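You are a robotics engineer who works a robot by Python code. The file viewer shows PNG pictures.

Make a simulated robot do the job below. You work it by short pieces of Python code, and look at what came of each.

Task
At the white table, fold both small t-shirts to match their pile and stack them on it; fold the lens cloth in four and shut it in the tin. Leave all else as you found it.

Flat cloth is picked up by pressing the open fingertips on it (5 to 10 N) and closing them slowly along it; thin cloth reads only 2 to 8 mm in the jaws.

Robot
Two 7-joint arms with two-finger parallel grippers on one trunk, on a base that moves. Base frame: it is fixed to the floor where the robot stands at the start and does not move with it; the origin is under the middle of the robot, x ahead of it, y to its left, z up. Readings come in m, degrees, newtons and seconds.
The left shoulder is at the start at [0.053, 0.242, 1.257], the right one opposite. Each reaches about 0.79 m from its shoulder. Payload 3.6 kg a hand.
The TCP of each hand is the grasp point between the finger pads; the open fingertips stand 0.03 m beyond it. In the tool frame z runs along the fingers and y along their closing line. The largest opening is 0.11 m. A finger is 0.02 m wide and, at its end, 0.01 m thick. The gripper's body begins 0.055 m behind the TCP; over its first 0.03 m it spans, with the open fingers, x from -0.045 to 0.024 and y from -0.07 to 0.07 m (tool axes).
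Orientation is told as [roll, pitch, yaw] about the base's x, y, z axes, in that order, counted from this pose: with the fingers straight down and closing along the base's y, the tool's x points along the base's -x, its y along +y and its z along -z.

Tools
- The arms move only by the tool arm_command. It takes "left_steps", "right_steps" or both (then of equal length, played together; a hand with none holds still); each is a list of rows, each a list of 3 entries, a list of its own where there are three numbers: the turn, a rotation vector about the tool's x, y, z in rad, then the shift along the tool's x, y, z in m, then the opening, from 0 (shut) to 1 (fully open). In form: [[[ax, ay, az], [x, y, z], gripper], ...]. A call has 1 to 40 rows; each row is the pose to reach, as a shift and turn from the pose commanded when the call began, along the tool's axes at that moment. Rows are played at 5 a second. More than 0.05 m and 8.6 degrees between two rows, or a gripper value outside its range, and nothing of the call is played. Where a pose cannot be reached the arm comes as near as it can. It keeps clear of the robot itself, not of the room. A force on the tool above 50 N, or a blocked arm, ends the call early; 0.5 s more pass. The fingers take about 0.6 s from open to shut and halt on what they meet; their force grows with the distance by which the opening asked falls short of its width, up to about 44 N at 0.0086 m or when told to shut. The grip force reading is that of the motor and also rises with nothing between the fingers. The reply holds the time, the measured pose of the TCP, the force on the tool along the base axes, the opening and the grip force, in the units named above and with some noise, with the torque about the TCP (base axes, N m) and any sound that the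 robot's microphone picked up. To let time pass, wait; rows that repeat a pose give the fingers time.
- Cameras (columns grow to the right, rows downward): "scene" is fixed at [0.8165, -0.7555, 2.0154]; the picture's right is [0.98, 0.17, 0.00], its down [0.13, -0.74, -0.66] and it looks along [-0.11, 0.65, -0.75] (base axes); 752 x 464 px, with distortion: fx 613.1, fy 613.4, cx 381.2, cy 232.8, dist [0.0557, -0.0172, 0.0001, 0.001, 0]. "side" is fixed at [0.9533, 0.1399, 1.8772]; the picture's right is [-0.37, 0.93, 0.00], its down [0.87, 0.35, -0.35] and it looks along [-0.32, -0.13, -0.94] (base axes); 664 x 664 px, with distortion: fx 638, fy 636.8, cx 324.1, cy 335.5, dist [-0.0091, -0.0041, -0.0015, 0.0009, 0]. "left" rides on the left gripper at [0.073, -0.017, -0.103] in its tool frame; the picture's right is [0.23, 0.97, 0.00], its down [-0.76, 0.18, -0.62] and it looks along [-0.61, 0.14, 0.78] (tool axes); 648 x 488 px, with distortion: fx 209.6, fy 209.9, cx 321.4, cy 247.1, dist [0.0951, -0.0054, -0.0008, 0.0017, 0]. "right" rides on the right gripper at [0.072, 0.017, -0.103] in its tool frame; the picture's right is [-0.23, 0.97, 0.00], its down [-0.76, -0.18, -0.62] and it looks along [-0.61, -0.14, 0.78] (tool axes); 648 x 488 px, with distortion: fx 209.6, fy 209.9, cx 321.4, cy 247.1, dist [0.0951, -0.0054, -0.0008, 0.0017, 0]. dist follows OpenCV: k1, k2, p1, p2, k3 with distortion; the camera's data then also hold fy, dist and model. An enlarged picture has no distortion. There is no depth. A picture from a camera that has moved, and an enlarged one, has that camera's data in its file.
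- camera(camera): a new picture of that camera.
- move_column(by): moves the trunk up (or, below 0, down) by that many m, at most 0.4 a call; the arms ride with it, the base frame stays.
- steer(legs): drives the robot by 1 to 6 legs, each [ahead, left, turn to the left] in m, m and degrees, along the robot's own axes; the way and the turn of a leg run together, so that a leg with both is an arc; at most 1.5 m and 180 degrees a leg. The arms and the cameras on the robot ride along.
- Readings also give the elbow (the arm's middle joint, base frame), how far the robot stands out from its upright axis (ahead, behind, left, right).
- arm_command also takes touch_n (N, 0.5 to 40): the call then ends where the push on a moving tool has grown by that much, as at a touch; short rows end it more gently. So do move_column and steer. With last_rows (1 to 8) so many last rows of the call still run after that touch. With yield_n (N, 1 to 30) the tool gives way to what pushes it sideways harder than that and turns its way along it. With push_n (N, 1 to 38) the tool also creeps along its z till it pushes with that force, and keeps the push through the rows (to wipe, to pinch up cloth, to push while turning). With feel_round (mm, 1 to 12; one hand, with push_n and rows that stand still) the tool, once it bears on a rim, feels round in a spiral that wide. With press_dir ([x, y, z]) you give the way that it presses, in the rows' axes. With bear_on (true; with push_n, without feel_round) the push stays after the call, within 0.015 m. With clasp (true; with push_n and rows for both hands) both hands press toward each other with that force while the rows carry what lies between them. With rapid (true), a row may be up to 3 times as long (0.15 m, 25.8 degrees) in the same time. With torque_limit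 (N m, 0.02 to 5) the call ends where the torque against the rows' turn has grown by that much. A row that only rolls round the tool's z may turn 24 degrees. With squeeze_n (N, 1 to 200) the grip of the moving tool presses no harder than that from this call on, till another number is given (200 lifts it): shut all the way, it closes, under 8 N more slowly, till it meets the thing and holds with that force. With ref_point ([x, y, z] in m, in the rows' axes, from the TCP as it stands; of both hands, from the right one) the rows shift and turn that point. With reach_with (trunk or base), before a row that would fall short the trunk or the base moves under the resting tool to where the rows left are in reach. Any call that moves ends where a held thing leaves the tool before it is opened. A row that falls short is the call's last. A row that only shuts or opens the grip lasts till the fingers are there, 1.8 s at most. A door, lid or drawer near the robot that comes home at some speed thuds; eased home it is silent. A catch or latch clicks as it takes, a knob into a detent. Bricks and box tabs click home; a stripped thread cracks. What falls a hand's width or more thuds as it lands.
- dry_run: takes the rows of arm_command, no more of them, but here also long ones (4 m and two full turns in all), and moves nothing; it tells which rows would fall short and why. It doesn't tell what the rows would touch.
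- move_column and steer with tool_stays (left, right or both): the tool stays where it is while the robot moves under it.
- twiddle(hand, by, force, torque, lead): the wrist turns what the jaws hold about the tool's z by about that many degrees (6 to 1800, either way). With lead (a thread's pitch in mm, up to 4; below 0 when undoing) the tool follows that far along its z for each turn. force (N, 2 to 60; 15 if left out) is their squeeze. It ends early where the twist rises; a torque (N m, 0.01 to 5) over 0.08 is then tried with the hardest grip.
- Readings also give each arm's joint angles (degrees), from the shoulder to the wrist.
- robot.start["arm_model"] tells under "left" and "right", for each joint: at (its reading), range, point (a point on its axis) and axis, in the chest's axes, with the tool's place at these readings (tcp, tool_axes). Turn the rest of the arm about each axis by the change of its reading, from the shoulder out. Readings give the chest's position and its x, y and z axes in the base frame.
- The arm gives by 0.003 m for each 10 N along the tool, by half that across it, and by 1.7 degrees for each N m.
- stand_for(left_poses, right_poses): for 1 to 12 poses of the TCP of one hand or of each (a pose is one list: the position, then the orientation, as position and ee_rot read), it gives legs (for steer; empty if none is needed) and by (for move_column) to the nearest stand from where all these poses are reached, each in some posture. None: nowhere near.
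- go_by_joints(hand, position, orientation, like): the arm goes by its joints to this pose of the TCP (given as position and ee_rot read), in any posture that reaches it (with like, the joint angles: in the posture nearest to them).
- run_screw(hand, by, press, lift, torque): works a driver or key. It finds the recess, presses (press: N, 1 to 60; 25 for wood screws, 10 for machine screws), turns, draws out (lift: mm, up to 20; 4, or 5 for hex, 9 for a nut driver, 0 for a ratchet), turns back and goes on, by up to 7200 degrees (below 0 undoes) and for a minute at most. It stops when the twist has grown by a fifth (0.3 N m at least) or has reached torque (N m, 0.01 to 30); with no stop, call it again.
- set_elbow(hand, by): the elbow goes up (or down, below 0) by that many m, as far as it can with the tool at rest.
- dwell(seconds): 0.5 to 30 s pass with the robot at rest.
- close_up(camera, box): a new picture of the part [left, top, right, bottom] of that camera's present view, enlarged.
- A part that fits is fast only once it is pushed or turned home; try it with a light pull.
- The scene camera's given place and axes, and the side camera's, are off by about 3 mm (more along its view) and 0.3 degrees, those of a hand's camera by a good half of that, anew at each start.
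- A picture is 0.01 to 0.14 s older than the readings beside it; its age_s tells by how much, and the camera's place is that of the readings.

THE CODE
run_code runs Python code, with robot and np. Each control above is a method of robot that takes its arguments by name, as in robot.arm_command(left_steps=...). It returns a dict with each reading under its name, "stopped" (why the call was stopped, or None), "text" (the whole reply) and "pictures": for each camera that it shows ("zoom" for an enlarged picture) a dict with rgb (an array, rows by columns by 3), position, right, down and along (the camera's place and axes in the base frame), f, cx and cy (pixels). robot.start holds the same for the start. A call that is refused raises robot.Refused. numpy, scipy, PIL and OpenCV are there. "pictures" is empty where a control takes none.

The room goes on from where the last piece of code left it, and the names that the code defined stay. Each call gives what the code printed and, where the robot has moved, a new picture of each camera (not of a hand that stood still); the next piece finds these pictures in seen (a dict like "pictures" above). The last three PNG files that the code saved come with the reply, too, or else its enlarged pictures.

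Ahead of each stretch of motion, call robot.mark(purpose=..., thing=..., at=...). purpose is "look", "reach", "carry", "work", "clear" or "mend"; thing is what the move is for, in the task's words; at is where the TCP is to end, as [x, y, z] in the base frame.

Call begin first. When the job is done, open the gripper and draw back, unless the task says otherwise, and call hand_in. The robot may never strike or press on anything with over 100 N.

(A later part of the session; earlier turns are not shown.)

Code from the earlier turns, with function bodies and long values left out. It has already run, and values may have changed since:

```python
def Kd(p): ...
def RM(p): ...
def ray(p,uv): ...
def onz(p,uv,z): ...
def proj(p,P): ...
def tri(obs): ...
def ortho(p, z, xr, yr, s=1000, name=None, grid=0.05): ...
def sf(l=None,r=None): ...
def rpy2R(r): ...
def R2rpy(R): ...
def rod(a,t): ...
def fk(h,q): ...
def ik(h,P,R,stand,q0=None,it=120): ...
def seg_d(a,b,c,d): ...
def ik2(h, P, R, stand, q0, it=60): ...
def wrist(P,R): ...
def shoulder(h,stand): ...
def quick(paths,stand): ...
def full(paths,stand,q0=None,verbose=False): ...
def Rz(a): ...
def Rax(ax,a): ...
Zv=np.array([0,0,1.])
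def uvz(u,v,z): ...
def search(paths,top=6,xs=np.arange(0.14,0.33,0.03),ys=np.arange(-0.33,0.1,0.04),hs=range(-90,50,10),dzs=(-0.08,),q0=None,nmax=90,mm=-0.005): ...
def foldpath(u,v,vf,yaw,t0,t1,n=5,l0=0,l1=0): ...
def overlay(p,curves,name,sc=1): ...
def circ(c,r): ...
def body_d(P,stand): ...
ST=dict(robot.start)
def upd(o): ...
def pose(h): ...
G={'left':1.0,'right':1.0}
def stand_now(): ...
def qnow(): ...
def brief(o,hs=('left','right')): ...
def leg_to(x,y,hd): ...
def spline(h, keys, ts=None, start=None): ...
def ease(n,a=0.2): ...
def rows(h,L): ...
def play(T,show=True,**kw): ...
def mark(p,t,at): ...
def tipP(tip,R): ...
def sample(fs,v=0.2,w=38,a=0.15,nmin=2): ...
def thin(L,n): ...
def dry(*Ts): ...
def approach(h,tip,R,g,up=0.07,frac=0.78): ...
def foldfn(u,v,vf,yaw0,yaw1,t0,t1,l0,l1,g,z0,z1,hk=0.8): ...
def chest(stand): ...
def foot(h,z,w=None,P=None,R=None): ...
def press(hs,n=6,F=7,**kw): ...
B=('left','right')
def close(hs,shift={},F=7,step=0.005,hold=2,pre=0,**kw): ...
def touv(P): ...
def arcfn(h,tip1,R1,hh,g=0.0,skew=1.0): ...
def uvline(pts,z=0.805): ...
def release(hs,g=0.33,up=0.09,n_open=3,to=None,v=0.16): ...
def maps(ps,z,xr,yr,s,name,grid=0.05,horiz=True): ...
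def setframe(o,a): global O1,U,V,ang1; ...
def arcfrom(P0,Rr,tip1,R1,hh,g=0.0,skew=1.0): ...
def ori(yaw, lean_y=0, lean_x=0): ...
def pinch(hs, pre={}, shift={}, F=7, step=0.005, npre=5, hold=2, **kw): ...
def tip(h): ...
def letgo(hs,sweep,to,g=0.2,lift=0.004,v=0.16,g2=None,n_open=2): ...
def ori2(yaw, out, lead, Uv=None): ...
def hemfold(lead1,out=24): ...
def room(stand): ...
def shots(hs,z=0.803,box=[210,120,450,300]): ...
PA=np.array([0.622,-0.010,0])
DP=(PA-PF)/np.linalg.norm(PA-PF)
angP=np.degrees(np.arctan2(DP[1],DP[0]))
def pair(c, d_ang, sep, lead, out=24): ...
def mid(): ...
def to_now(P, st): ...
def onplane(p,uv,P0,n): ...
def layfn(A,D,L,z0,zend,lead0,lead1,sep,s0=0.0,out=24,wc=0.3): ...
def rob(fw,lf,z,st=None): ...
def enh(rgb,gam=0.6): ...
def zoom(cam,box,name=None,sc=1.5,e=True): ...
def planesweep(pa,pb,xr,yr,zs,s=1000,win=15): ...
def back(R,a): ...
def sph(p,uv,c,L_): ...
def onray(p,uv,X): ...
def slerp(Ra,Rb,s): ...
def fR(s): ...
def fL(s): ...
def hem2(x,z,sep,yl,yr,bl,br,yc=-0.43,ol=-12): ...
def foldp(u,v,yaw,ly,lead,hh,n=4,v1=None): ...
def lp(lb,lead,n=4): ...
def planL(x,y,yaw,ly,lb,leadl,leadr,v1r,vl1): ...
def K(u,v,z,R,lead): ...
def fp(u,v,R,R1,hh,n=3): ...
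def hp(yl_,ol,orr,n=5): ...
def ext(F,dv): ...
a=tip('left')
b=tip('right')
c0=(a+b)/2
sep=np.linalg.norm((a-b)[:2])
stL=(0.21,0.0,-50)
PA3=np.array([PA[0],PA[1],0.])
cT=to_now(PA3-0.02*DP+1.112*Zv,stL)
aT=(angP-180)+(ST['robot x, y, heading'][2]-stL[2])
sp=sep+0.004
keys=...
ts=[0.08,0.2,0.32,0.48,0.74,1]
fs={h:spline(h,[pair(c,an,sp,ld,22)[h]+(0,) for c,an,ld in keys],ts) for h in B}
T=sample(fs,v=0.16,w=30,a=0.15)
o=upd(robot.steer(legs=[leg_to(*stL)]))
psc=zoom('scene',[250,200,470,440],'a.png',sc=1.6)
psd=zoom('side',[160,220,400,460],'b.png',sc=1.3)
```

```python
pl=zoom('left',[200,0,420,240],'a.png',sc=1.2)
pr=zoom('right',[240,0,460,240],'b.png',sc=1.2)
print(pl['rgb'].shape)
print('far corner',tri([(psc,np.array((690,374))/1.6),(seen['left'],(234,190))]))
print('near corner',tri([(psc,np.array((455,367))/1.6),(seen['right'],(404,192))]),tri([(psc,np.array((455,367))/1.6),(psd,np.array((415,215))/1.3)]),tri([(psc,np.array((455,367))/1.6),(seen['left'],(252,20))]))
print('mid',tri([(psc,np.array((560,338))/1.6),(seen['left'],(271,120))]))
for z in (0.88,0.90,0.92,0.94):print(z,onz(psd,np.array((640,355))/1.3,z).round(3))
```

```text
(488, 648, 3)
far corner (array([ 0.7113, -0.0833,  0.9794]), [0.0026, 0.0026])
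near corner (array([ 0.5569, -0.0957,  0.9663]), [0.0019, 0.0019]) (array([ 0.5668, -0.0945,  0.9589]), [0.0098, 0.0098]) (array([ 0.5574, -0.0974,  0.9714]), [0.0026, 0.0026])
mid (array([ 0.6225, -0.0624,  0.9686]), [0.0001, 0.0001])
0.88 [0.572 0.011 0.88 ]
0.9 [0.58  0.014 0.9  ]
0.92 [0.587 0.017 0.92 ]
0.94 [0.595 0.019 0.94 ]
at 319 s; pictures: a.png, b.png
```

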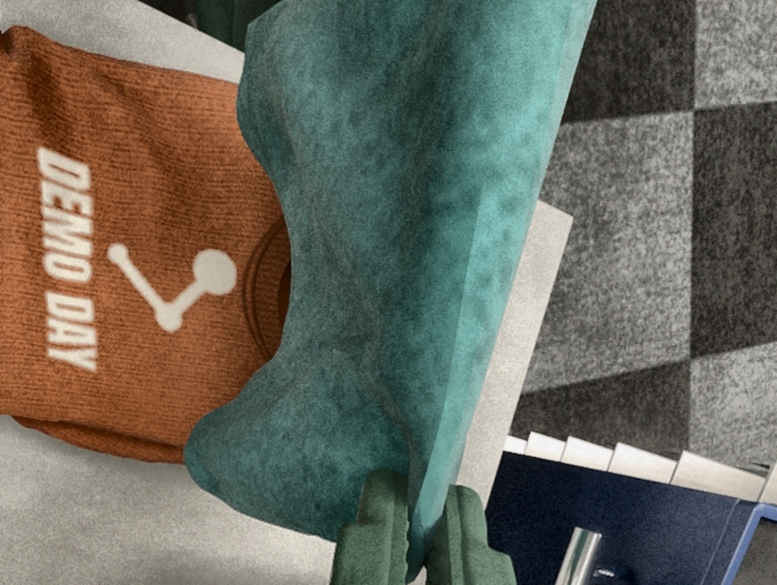

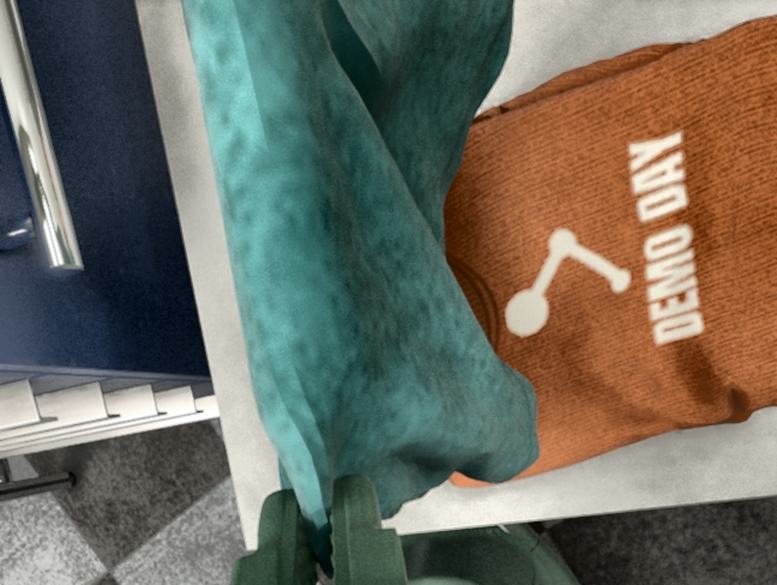

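```python
sp=0.134;angL=angP-180
def kp(s,z,lead):return pair(PA3+[0.004,0,0]-s*DP+z*Zv,angL,sp,lead,22)
K1=[(0.018,1.065,23),(0.026,1.02,28)]
fs={h:spline(h,[kp(*k)[h]+(0,) for k in K1],[0.52,1]) for h in B}
T=sample(fs,v=0.08,w=22)
K2=[(0.055,1.01,30),(0.095,0.995,32),(0.14,0.968,34),(0.18,0.93,36),(0.202,0.897,38)]
T2={h:[kp(*k)[h]+(0,) for k in K2] for h in B}
o=dry(T,T2)
if 'every row' in o['text']:
    mark('carry','folded teal t-shirt',T2['left'][-1][0])
    o=play(T)
    psc=zoom('scene',[250,230,450,450],'a.png',sc=1.5)
    psd=zoom('side',[160,220,400,460],'b.png',sc=1.3)
```

```text
dry [7, 5] : every row is in reach
t 321.1 stopped None base [0.2084, 0.0027, -49.3] chest [0.2395, -0.0335, 1.2079]
  left [0.7079, -0.0401, 1.044] [29.7, 19.3, 16.9] F [-0.5, -0.6, 0.0] w 0.0076 gf 14.3 q [113.6, 64.9, -111.5, 103.8, -111.9, 136.3, -130.9]
  right [0.552, -0.0572, 1.0446] [-29.6, 19.3, 175.5] F [0.6, 0.1, 0.2] w 0.0067 gf 12.2 q [80.2, -10.7, -78.5, 101.5, -131.6, 86.2, 33.3]
  > left joints allow a turn about the tool's z of: [40.0, -320.0]
  > right joints allow a turn about the tool's z of: [160.0, -220.0]
at 321 s; pictures: scene, right, left, side, a.png, b.png
```

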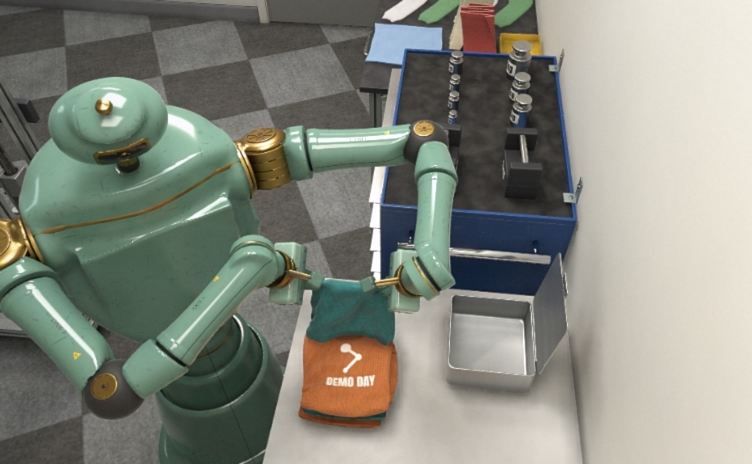

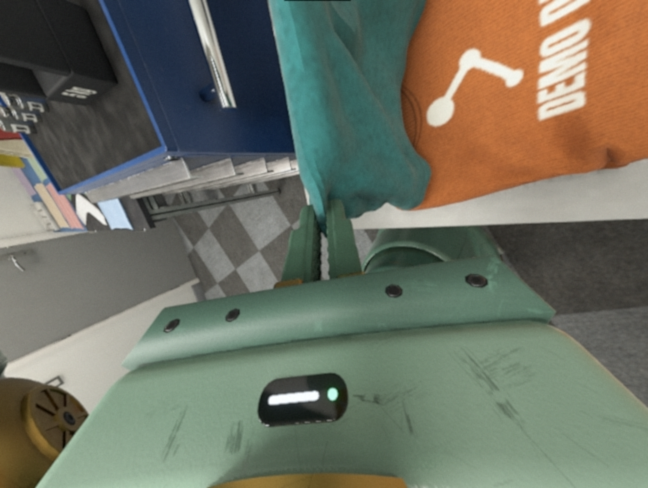

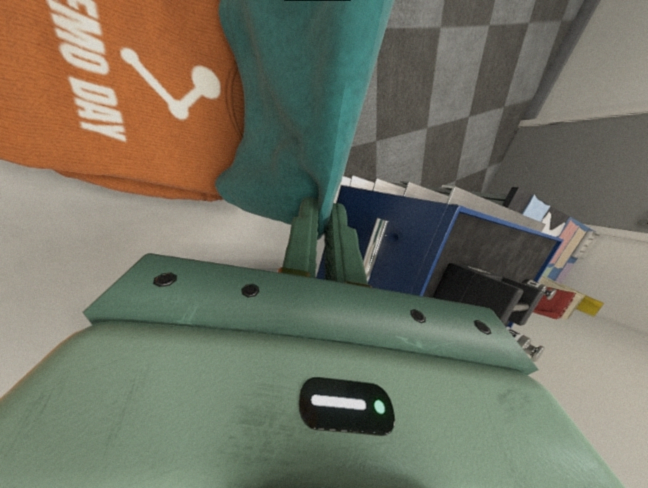

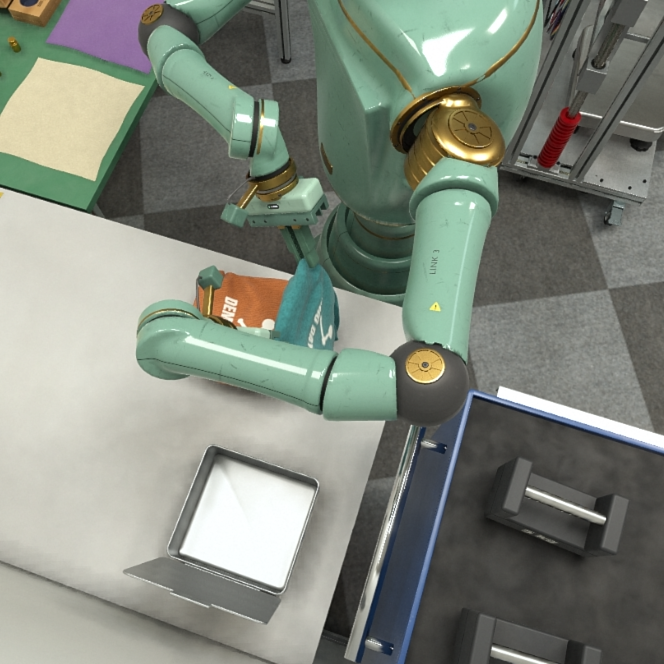

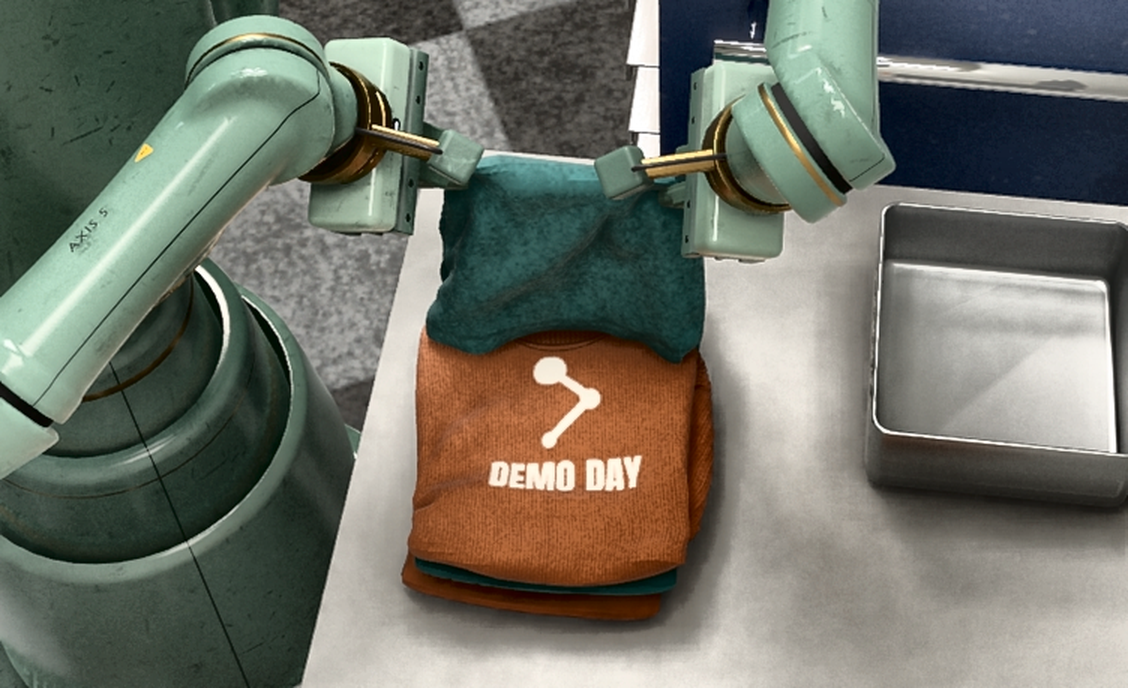

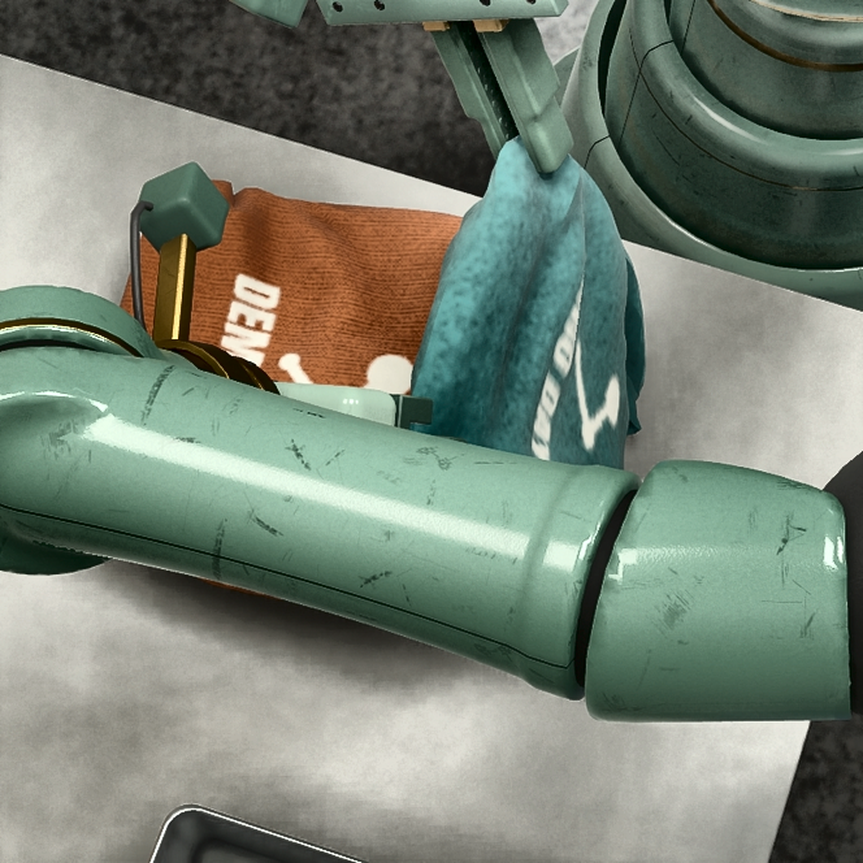

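```python
fs={h:spline(h,[kp(*k)[h]+(0,) for k in K2],[0.14,0.33,0.57,0.82,1]) for h in B}
T=sample(fs,v=0.08,w=22)
o=dry(T)
if 'every row' in o['text']:
    o=play(T)
    psc=zoom('scene',[250,260,450,460],'a.png',sc=1.5)
    psd=zoom('side',[140,220,380,460],'b.png',sc=1.3)
```

```text
dry [16] : every row is in reach
t 324.9 stopped None base [0.2084, 0.0027, -49.3] chest [0.2397, -0.0338, 1.208]
  left [0.7262, -0.2195, 0.9192] [40.2, 17.1, 20.1] F [0.0, 0.0, 0.3] w 0.0076 gf 15.2 q [92.0, 16.1, -120.3, 37.9, -107.7, 138.4, -151.8]
  right [0.5712, -0.2354, 0.9178] [-40.1, 17.1, 171.8] F [0.0, 0.2, 0.6] w 0.0067 gf 11.8 q [65.5, 8.4, -74.3, 83.0, -112.9, 76.2, -6.1]
  > left joints allow a turn about the tool's z of: [20.0, -340.0]
  > right joints allow a turn about the tool's z of: [200.0, -160.0]
at 325 s; pictures: scene, right, left, side, a.png, b.png
```

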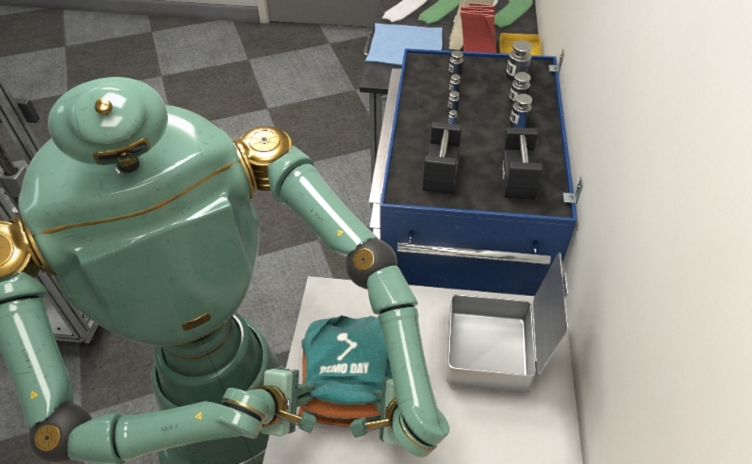

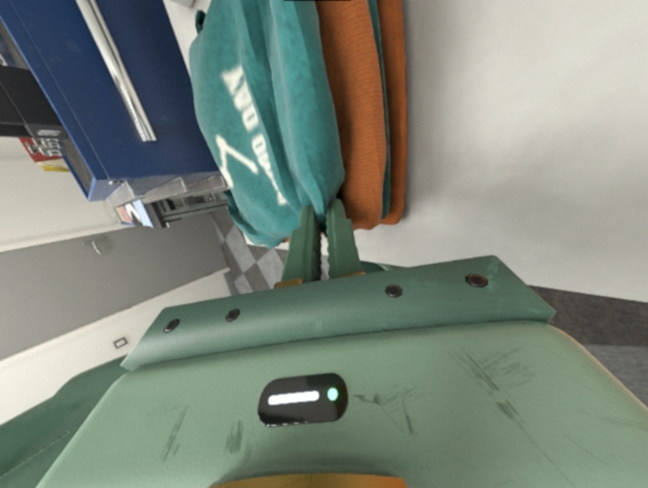

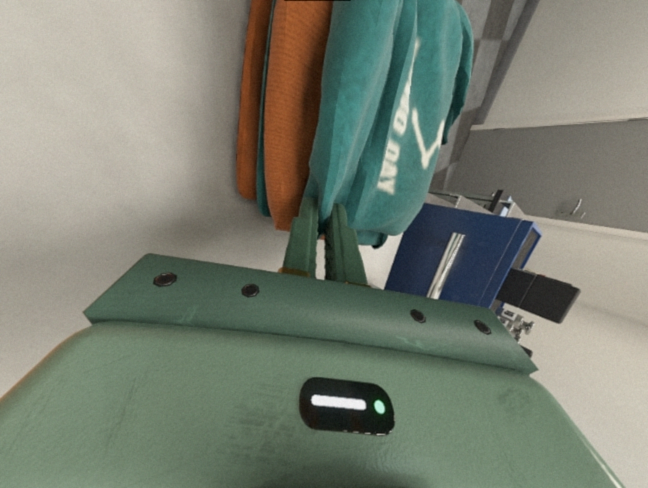

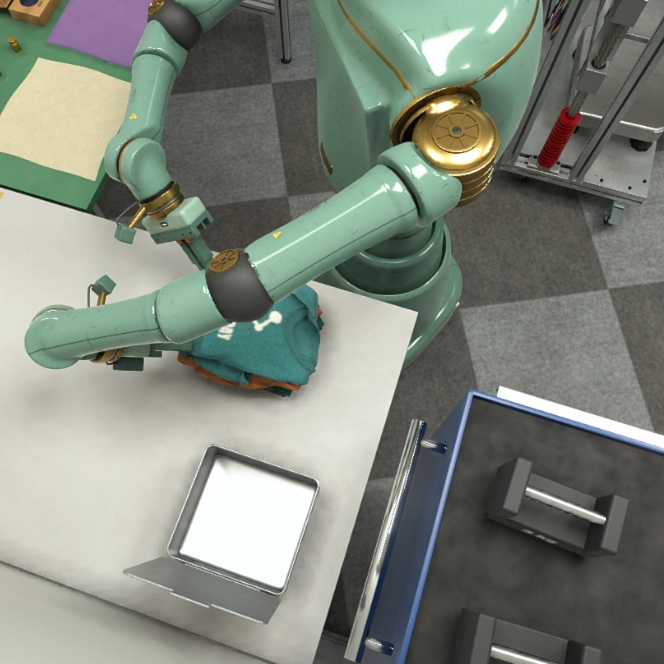

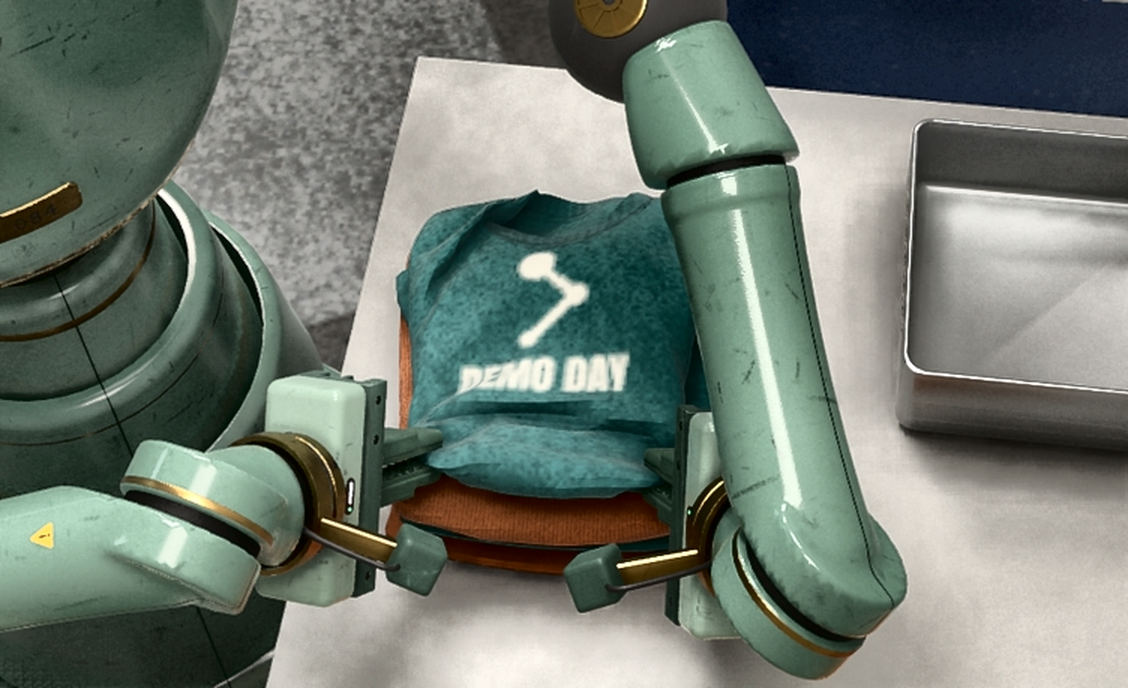

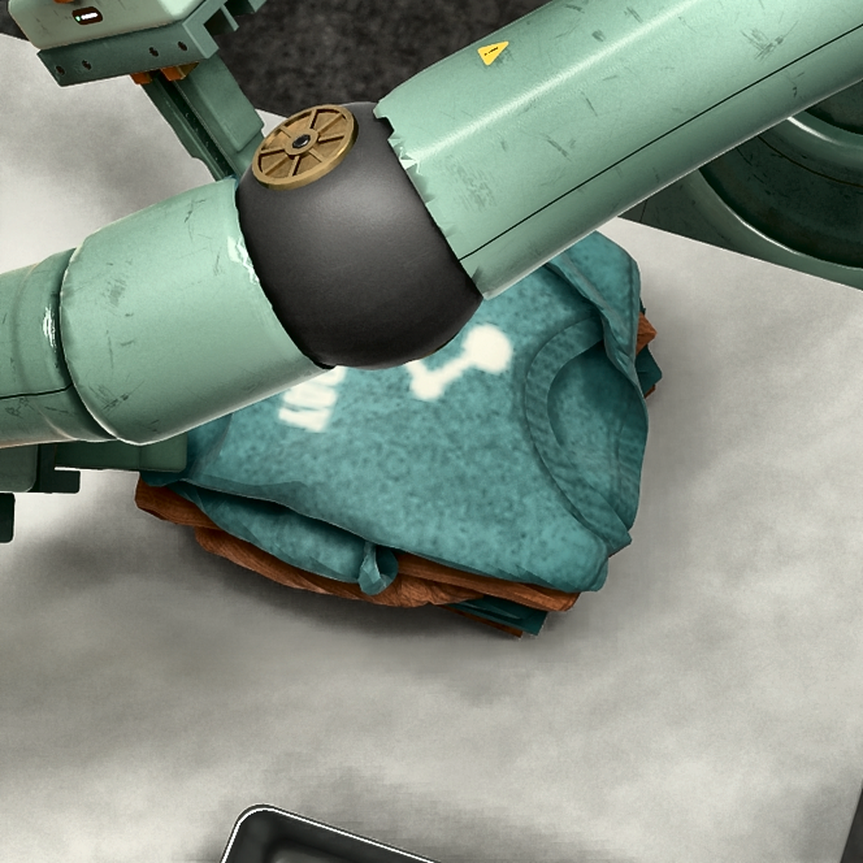

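```python
def kp2(s,z,lead,sep_,out=22):return pair(PA3+[0.004,0,0]-s*DP+z*Zv,angL,sep_,lead,out)
L1=[(kp2(0.208,0.896,37,sp),0),(kp2(0.213,0.893,36,sp),0),(kp2(0.213,0.893,36,sp),0.13),(kp2(0.213,0.893,36,sp),0.26),(kp2(0.213,0.893,36,sp),0.26)]
T={h:[k[h]+(g,) for k,g in L1] for h in B}
G0=dict(G);G['left']=G['right']=0.26
fs={h:spline(h,[kp2(0.228,0.909,31,0.152)[h]+(0.26,),kp2(0.243,0.94,22,0.17)[h]+(0.26,),kp2(0.25,0.985,8,0.20,18)[h]+(0.28,)],[0.3,0.62,1],start=L1[-1][0][h]) for h in B}
G.update(G0)
T2=sample(fs,v=0.10,w=30,a=0.25)
T={h:T[h]+T2[h] for h in B}
o=dry(T)
if 'every row' in o['text']:
    mark('clear','folded teal t-shirt',T['left'][-1][0])
    o=play(T)
    psc=zoom('scene',[250,260,450,460],'a.png',sc=1.5)
    psd=zoom('side',[140,220,380,460],'b.png',sc=1.3)
```

```text
dry [12] : every row is in reach
t 333.3 stopped None base [0.2084, 0.0027, -49.3] chest [0.2395, -0.0338, 1.208]
  left [0.7616, -0.2519, 1.0139] [8.2, 17.7, 8.6] F [0.3, -0.2, 0.1] w 0.0315 gf 0.1 q [101.9, 34.8, -101.3, 63.5, -103.8, 114.5, -133.7]
  right [0.5446, -0.2755, 1.0135] [-8.7, 17.9, -176.4] F [0.0, 0.1, 0.2] w 0.0286 gf 0.1 q [89.2, 11.4, -83.3, 99.8, -127.2, 91.5, 6.2]
  > left joints allow a turn about the tool's z of: [30.0, -330.0]
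  > right joints allow a turn about the tool's z of: [190.0, -190.0]
at 333 s; pictures: scene, right, left, side, a.png, b.png
```

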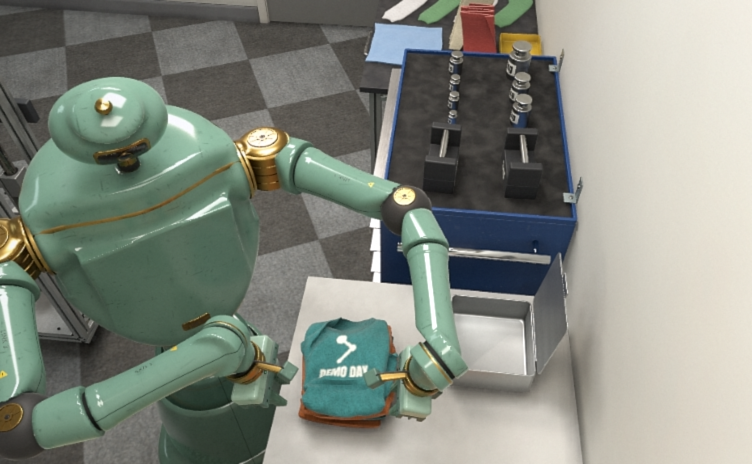

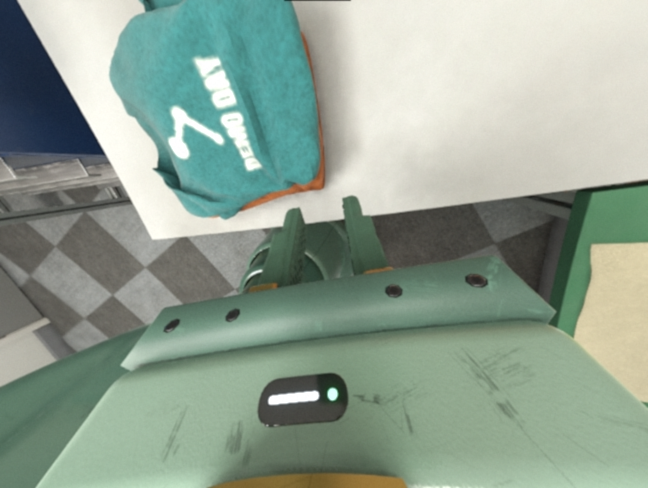

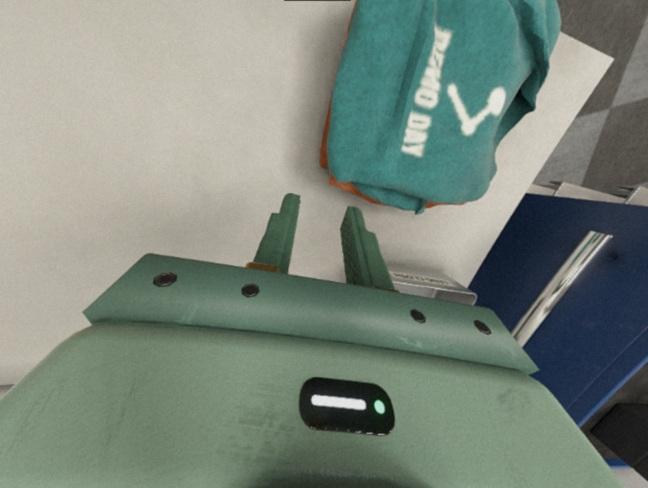

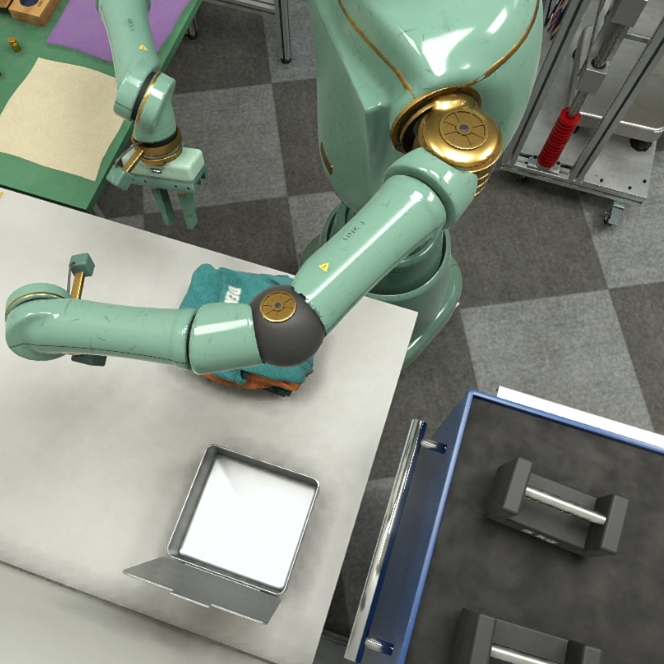

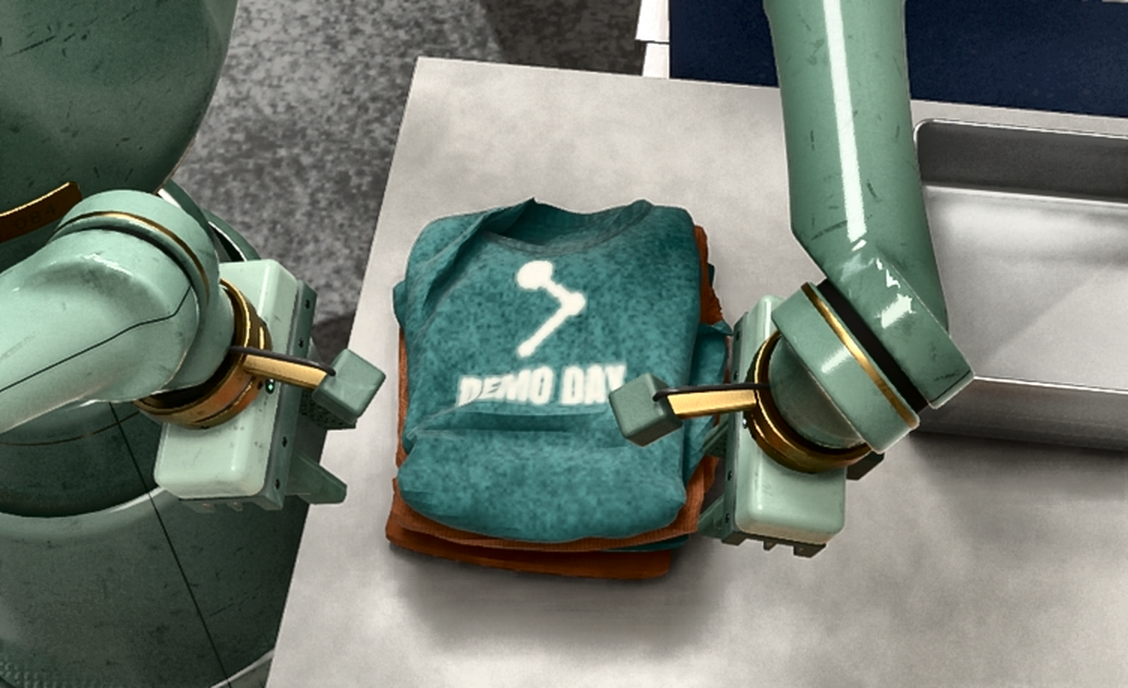

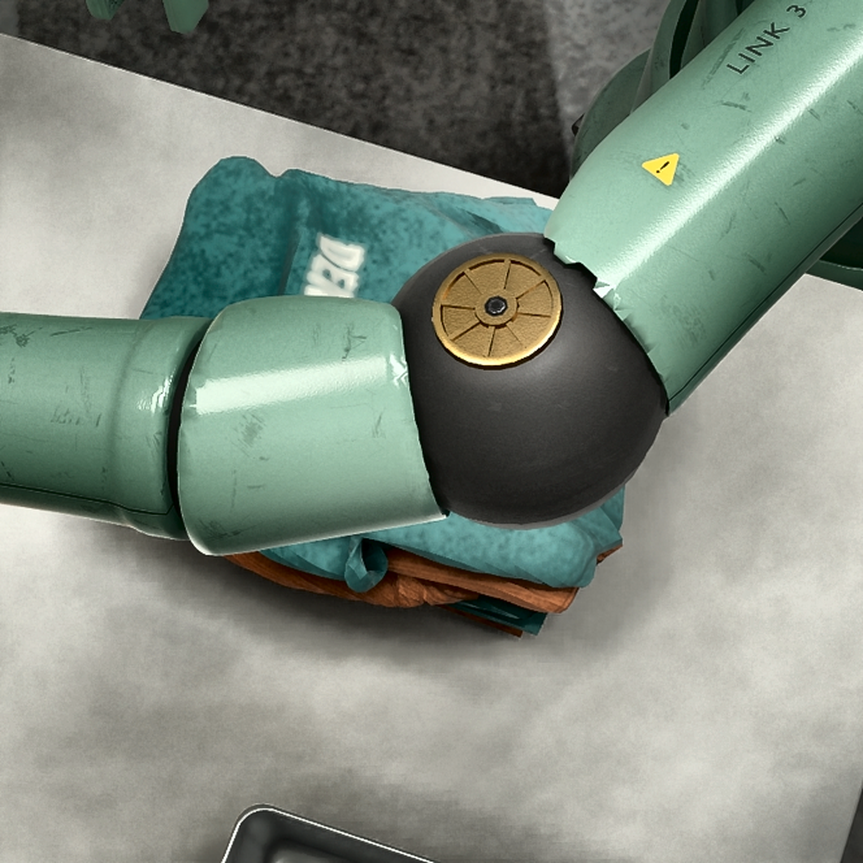

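```python
pl=zoom('left',[300,0,600,225],'a.png',sc=1.6)
pr=zoom('right',[80,0,380,225],'b.png',sc=1.6)
psc=zoom('scene',[285,300,415,440],'c.png',sc=1.8)
print(psc['rgb'].shape)
```

```text
(459, 752, 3)
at 333 s; pictures: a.png, b.png, c.png
```

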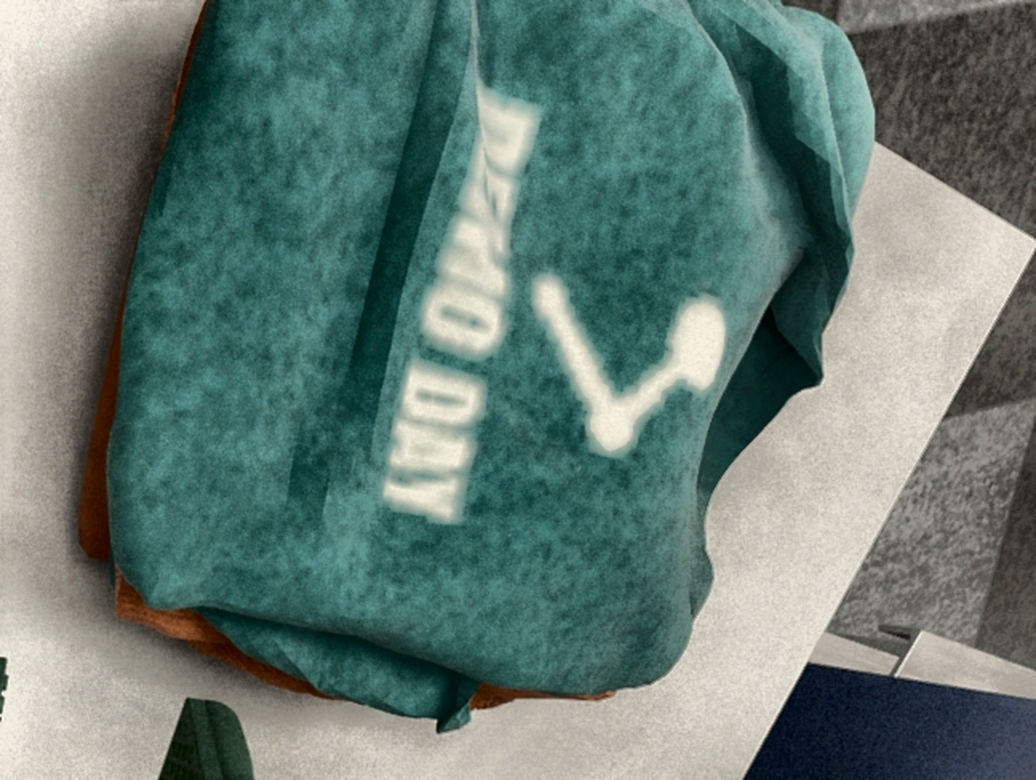

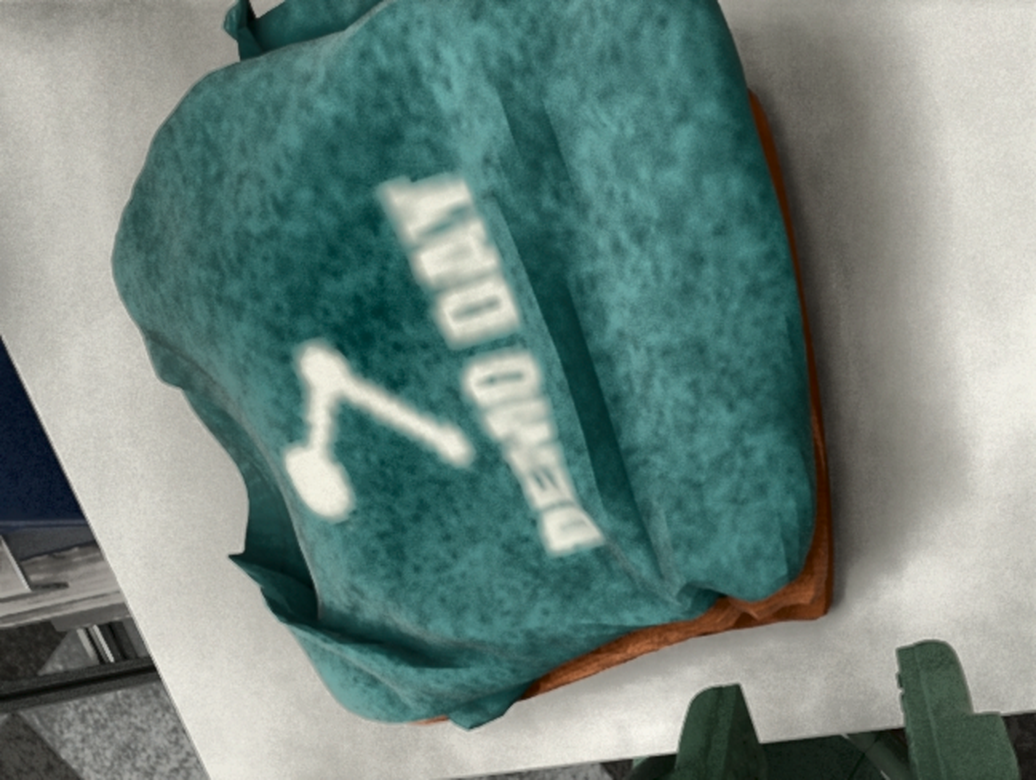

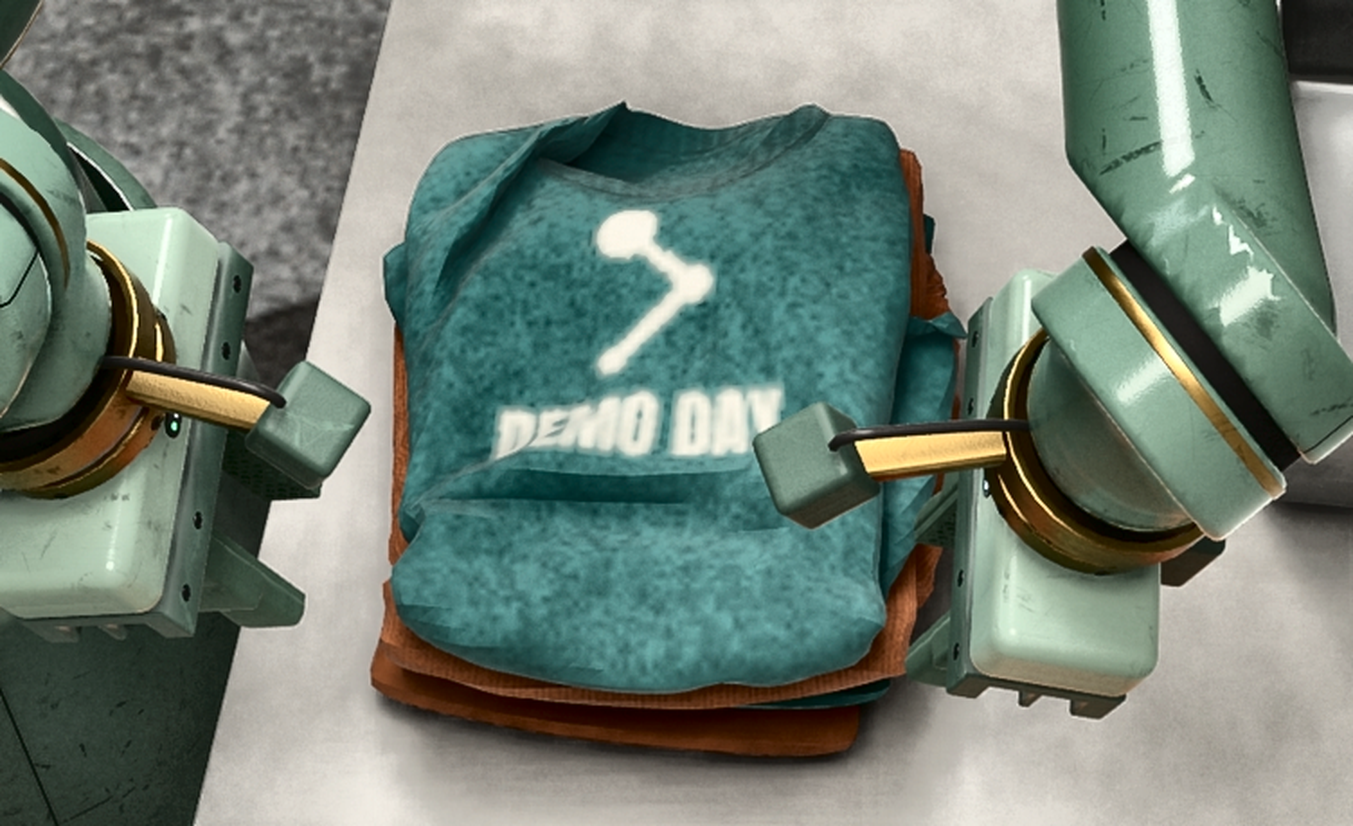

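```python
def su(X):d=X-PA3;return (round(float(-d@DP),3),round(float(d@np.array([DP[1],-DP[0],0])),3),round(float(X[2]),3))
for nm,a,b,c in [('big',(697,342),(318,483),(627,235)),('elbow',(610,428),(317,365),(695,283)),('small',(547,295),(457,447),(611,361)),('O',(465,318),(500,380),(630,425)),('D',(510,130),(570,530),(511,432)),('Y',(440,505),(410,192),None),('collartip',(822,385),(230,556),(625,101)),('hemcorner',(440,732),(224,25),(966,338)),('near hem',None,(460,725),(385,262)),('foldcorner far',(150,608),None,(885,622)),('foldcorner near',None,(740,600),(393,575))]:
    obs=[(p_,np.array(q)/s_) for p_,q,s_ in((pl,a,1.6),(pr,b,1.6),(psc,c,1.8)) if q]
    X,e=tri(obs);print(nm,X.round(3),su(X),e)
```

```text
big [ 0.615 -0.098  0.907] (0.086, -0.016, 0.907) [0.0025, 0.0034, 0.0023]
elbow [ 0.644 -0.114  0.911] (0.106, 0.011, 0.911) [0.002, 0.0028, 0.0016]
small [ 0.62  -0.145  0.901] (0.134, -0.016, 0.901) [0.0022, 0.0037, 0.0022]
O [ 0.634 -0.167  0.904] (0.157, -0.005, 0.904) [0.0023, 0.0024, 0.0002]
D [ 0.593 -0.175  0.9  ] (0.161, -0.046, 0.9) [0.0035, 0.0038, 0.0005]
Y [ 0.677 -0.156  0.909] (0.151, 0.04, 0.909) [0.0033, 0.0033]
collartip [ 0.599 -0.03   0.886] (0.017, -0.025, 0.886) [0.0039, 0.0052, 0.0024]
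hemcorner [ 0.737 -0.096  0.878] (0.098, 0.105, 0.878) [0.0013, 0.0021, 0.0033]
near hem [ 0.531 -0.107  0.881] (0.087, -0.101, 0.881) [0.0014, 0.0014]
foldcorner far [ 0.729 -0.217  0.892] (0.217, 0.085, 0.892) [0.0005, 0.0005]
foldcorner near [ 0.567 -0.228  0.893] (0.211, -0.078, 0.893) [0.0014, 0.0014]
at 333 s; pictures: none, as the robot has not moved
```

```python
# orange bulge and original pile, far side: side camera against scene camera
for nm,px,z in [('orange bulge',(400,605),0.845),('orange bulge',(320,597),0.845),('orange bulge',(240,565),0.845),('orange top corner',(565,612),0.855),('pile corner',(522,636),0.808),('teal hem',(372,592),0.878),('near fold corner',(228,157),0.893),('near side',(400,188),0.885),('near hem',(490,197),0.881)]:
    print(nm,su(onz(psd,np.array(px)/1.3,z)))
for nm,px,z in [('orange near',(392,400),0.855),('orange near',(383,600),0.855),('pile near corner',(372,680),0.808),('pile far corner',(858,745),0.808),('orange far',(947,310),0.845),('orange far',(960,380),0.845),('orange far corner',(905,672),0.855),('orange far top',(918,155),0.855),('teal far',(952,380),0.872),('teal far',(915,540),0.872)]:
    print('sc',nm,su(onz(psc,np.array(px)/1.8,z)))
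```

```text
orange bulge (0.083, 0.1, 0.845)
orange bulge (0.12, 0.107, 0.845)
orange bulge (0.161, 0.102, 0.845)
orange top corner (0.007, 0.085, 0.855)
pile corner (0.029, 0.09, 0.808)
teal hem (0.091, 0.106, 0.878)
near fold corner (0.223, -0.077, 0.893)
near side (0.14, -0.088, 0.885)
near hem (0.098, -0.097, 0.881)
sc orange near (0.126, -0.096, 0.855)
sc orange near (0.203, -0.088, 0.855)
sc pile near corner (0.21, -0.095, 0.808)
sc pile far corner (0.222, 0.077, 0.808)
sc orange far (0.071, 0.099, 0.845)
sc orange far (0.099, 0.105, 0.845)
sc orange far corner (0.216, 0.092, 0.855)
sc orange far top (0.011, 0.085, 0.855)
sc teal far (0.115, 0.102, 0.872)
sc teal far (0.177, 0.093, 0.872)
at 333 s; pictures: none, as the robot has not moved
```

```python
VP=np.array([DP[1],-DP[0],0])
def kq(s,v,z,sep_,out,lead=0):return pair(PA3+v*VP-s*DP+z*Zv,angL,sep_,lead,out)
gq=0.036/0.11
A1=[kq(0.16,0,0.965,0.11,28),kq(0.122,0,0.925,0.075,31),kq(0.12,0,0.874,0.075,31)]
T=sample({h:spline(h,[k[h]+(gq,) for k in A1],[0.45,0.72,1]) for h in B},v=0.09,w=30,a=0.25)
A2=[kq(0.12,0,0.92,0.085,30),kq(0.12,0.0,0.93,0.19,14),kq(0.12,0.002,0.895,0.252,6),kq(0.12,0.002,0.84,0.256,5),kq(0.12,-0.006,0.838,0.195,5)]
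T2={h:[k[h]+(gq,) for k in A2] for h in B}
o=dry(T,T2)
```

```text
dry [15, 5] : every row is in reach
at 333 s; pictures: scene, side
```

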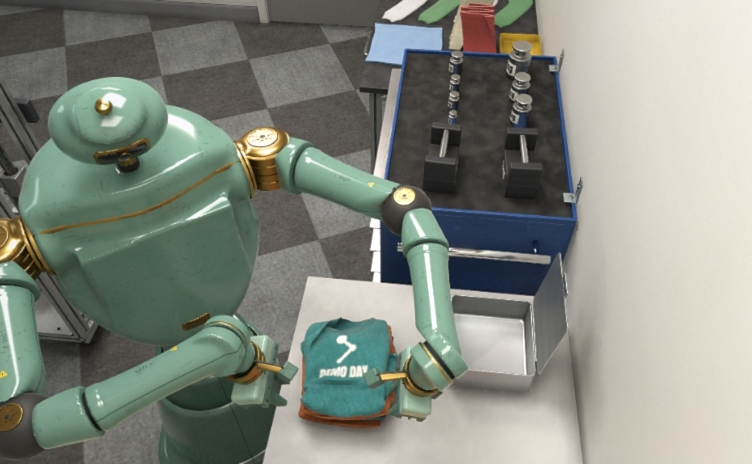

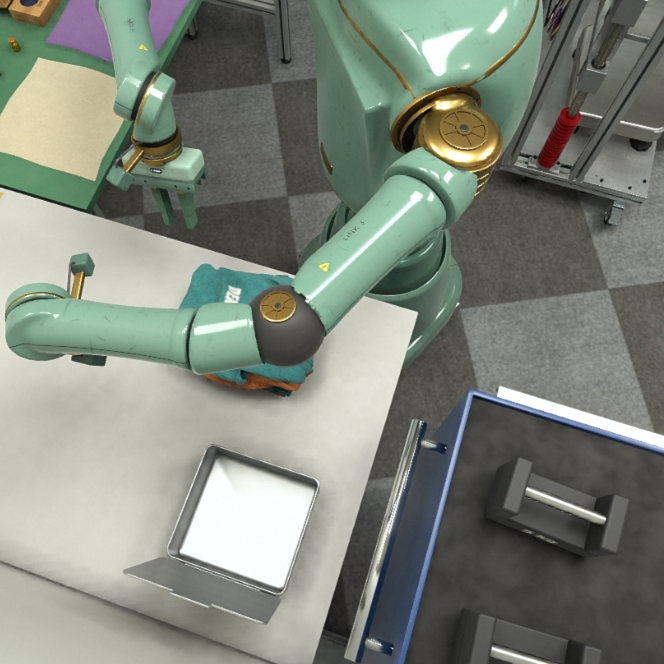

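```python
mark('work','t-shirt pile (pat flat)',A1[-1]['left'][0])
T=sample({h:spline(h,[k[h]+(gq,) for k in (A1[0],kq(0.121,0,0.912,0.075,31))],[0.55,1]) for h in B},v=0.13,w=30,a=0.25)
o=play(T,show=False)
T={h:[kq(0.12,0,z,0.075,31)[h]+(gq,) for z in (0.90,0.888,0.877,0.868)] for h in B}
o=play(T,touch_n=5)
zoom('scene',[285,300,415,440],'c.png',sc=1.2)
T=sample({h:spline(h,[k[h]+(gq,) for k in (kq(0.12,0,0.918,0.09,30),kq(0.12,0.001,0.935,0.19,14),kq(0.12,0.002,0.915,0.25,7))],[0.3,0.7,1]) for h in B},v=0.12,w=30,a=0.25)
o=play(T)
psc=zoom('scene',[285,300,415,440],'a.png',sc=1.5)
```

```text
t 338.0 stopped stopped in row 4 (left hand): the force on the tool changed by as much as was asked; the commanded pose now lies on the row's line, as far along as the tool got base [0.2084, 0.0027, -49.3] chest [0.2392, -0.0333, 1.2083]
  left [0.6873, -0.125, 0.8991] [0.1, 31.1, 6.0] F [-0.3, 0.7, 3.1] w 0.0346 gf 0.1 q [80.5, 62.1, -94.0, 97.7, -93.9, 87.7, -122.6]
  right [0.5816, -0.1337, 0.8961] [0.2, 31.3, -173.9] F [0.3, 0.2, 1.8] w 0.0356 gf 0.2 q [79.9, -9.1, -103.3, 96.3, -157.6, 76.6, 39.9]
  > left joints allow a turn about the tool's z of: [50.0, -290.0]
  > right joints allow a turn about the tool's z of: [140.0, -250.0]
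  > stopped in row 4 (left hand): the force on the tool changed by as much as was asked; the commanded pose now lies on the row's line, as far along as the tool got
t 340.1 stopped None base [0.2084, 0.0027, -49.3] chest [0.2395, -0.0335, 1.2083]
  left [0.7648, -0.1151, 0.9431] [-0.3, 7.3, 6.0] F [-0.3, 0.2, -0.1] w 0.0346 gf 0.0 q [91.6, 65.5, -96.1, 102.2, -115.8, 94.4, -117.1]
  right [0.5086, -0.1444, 0.9443] [-0.3, 6.9, -173.8] F [-0.2, -0.3, -0.3] w 0.0356 gf 0.1 q [91.2, -8.9, -98.7, 101.0, -131.8, 95.1, 27.3]
  > left joints allow a turn about the tool's z of: [50.0, -310.0]
  > right joints allow a turn about the tool's z of: [160.0, -210.0]
at 340 s; pictures: scene, right, left, side, c.png, a.png
```

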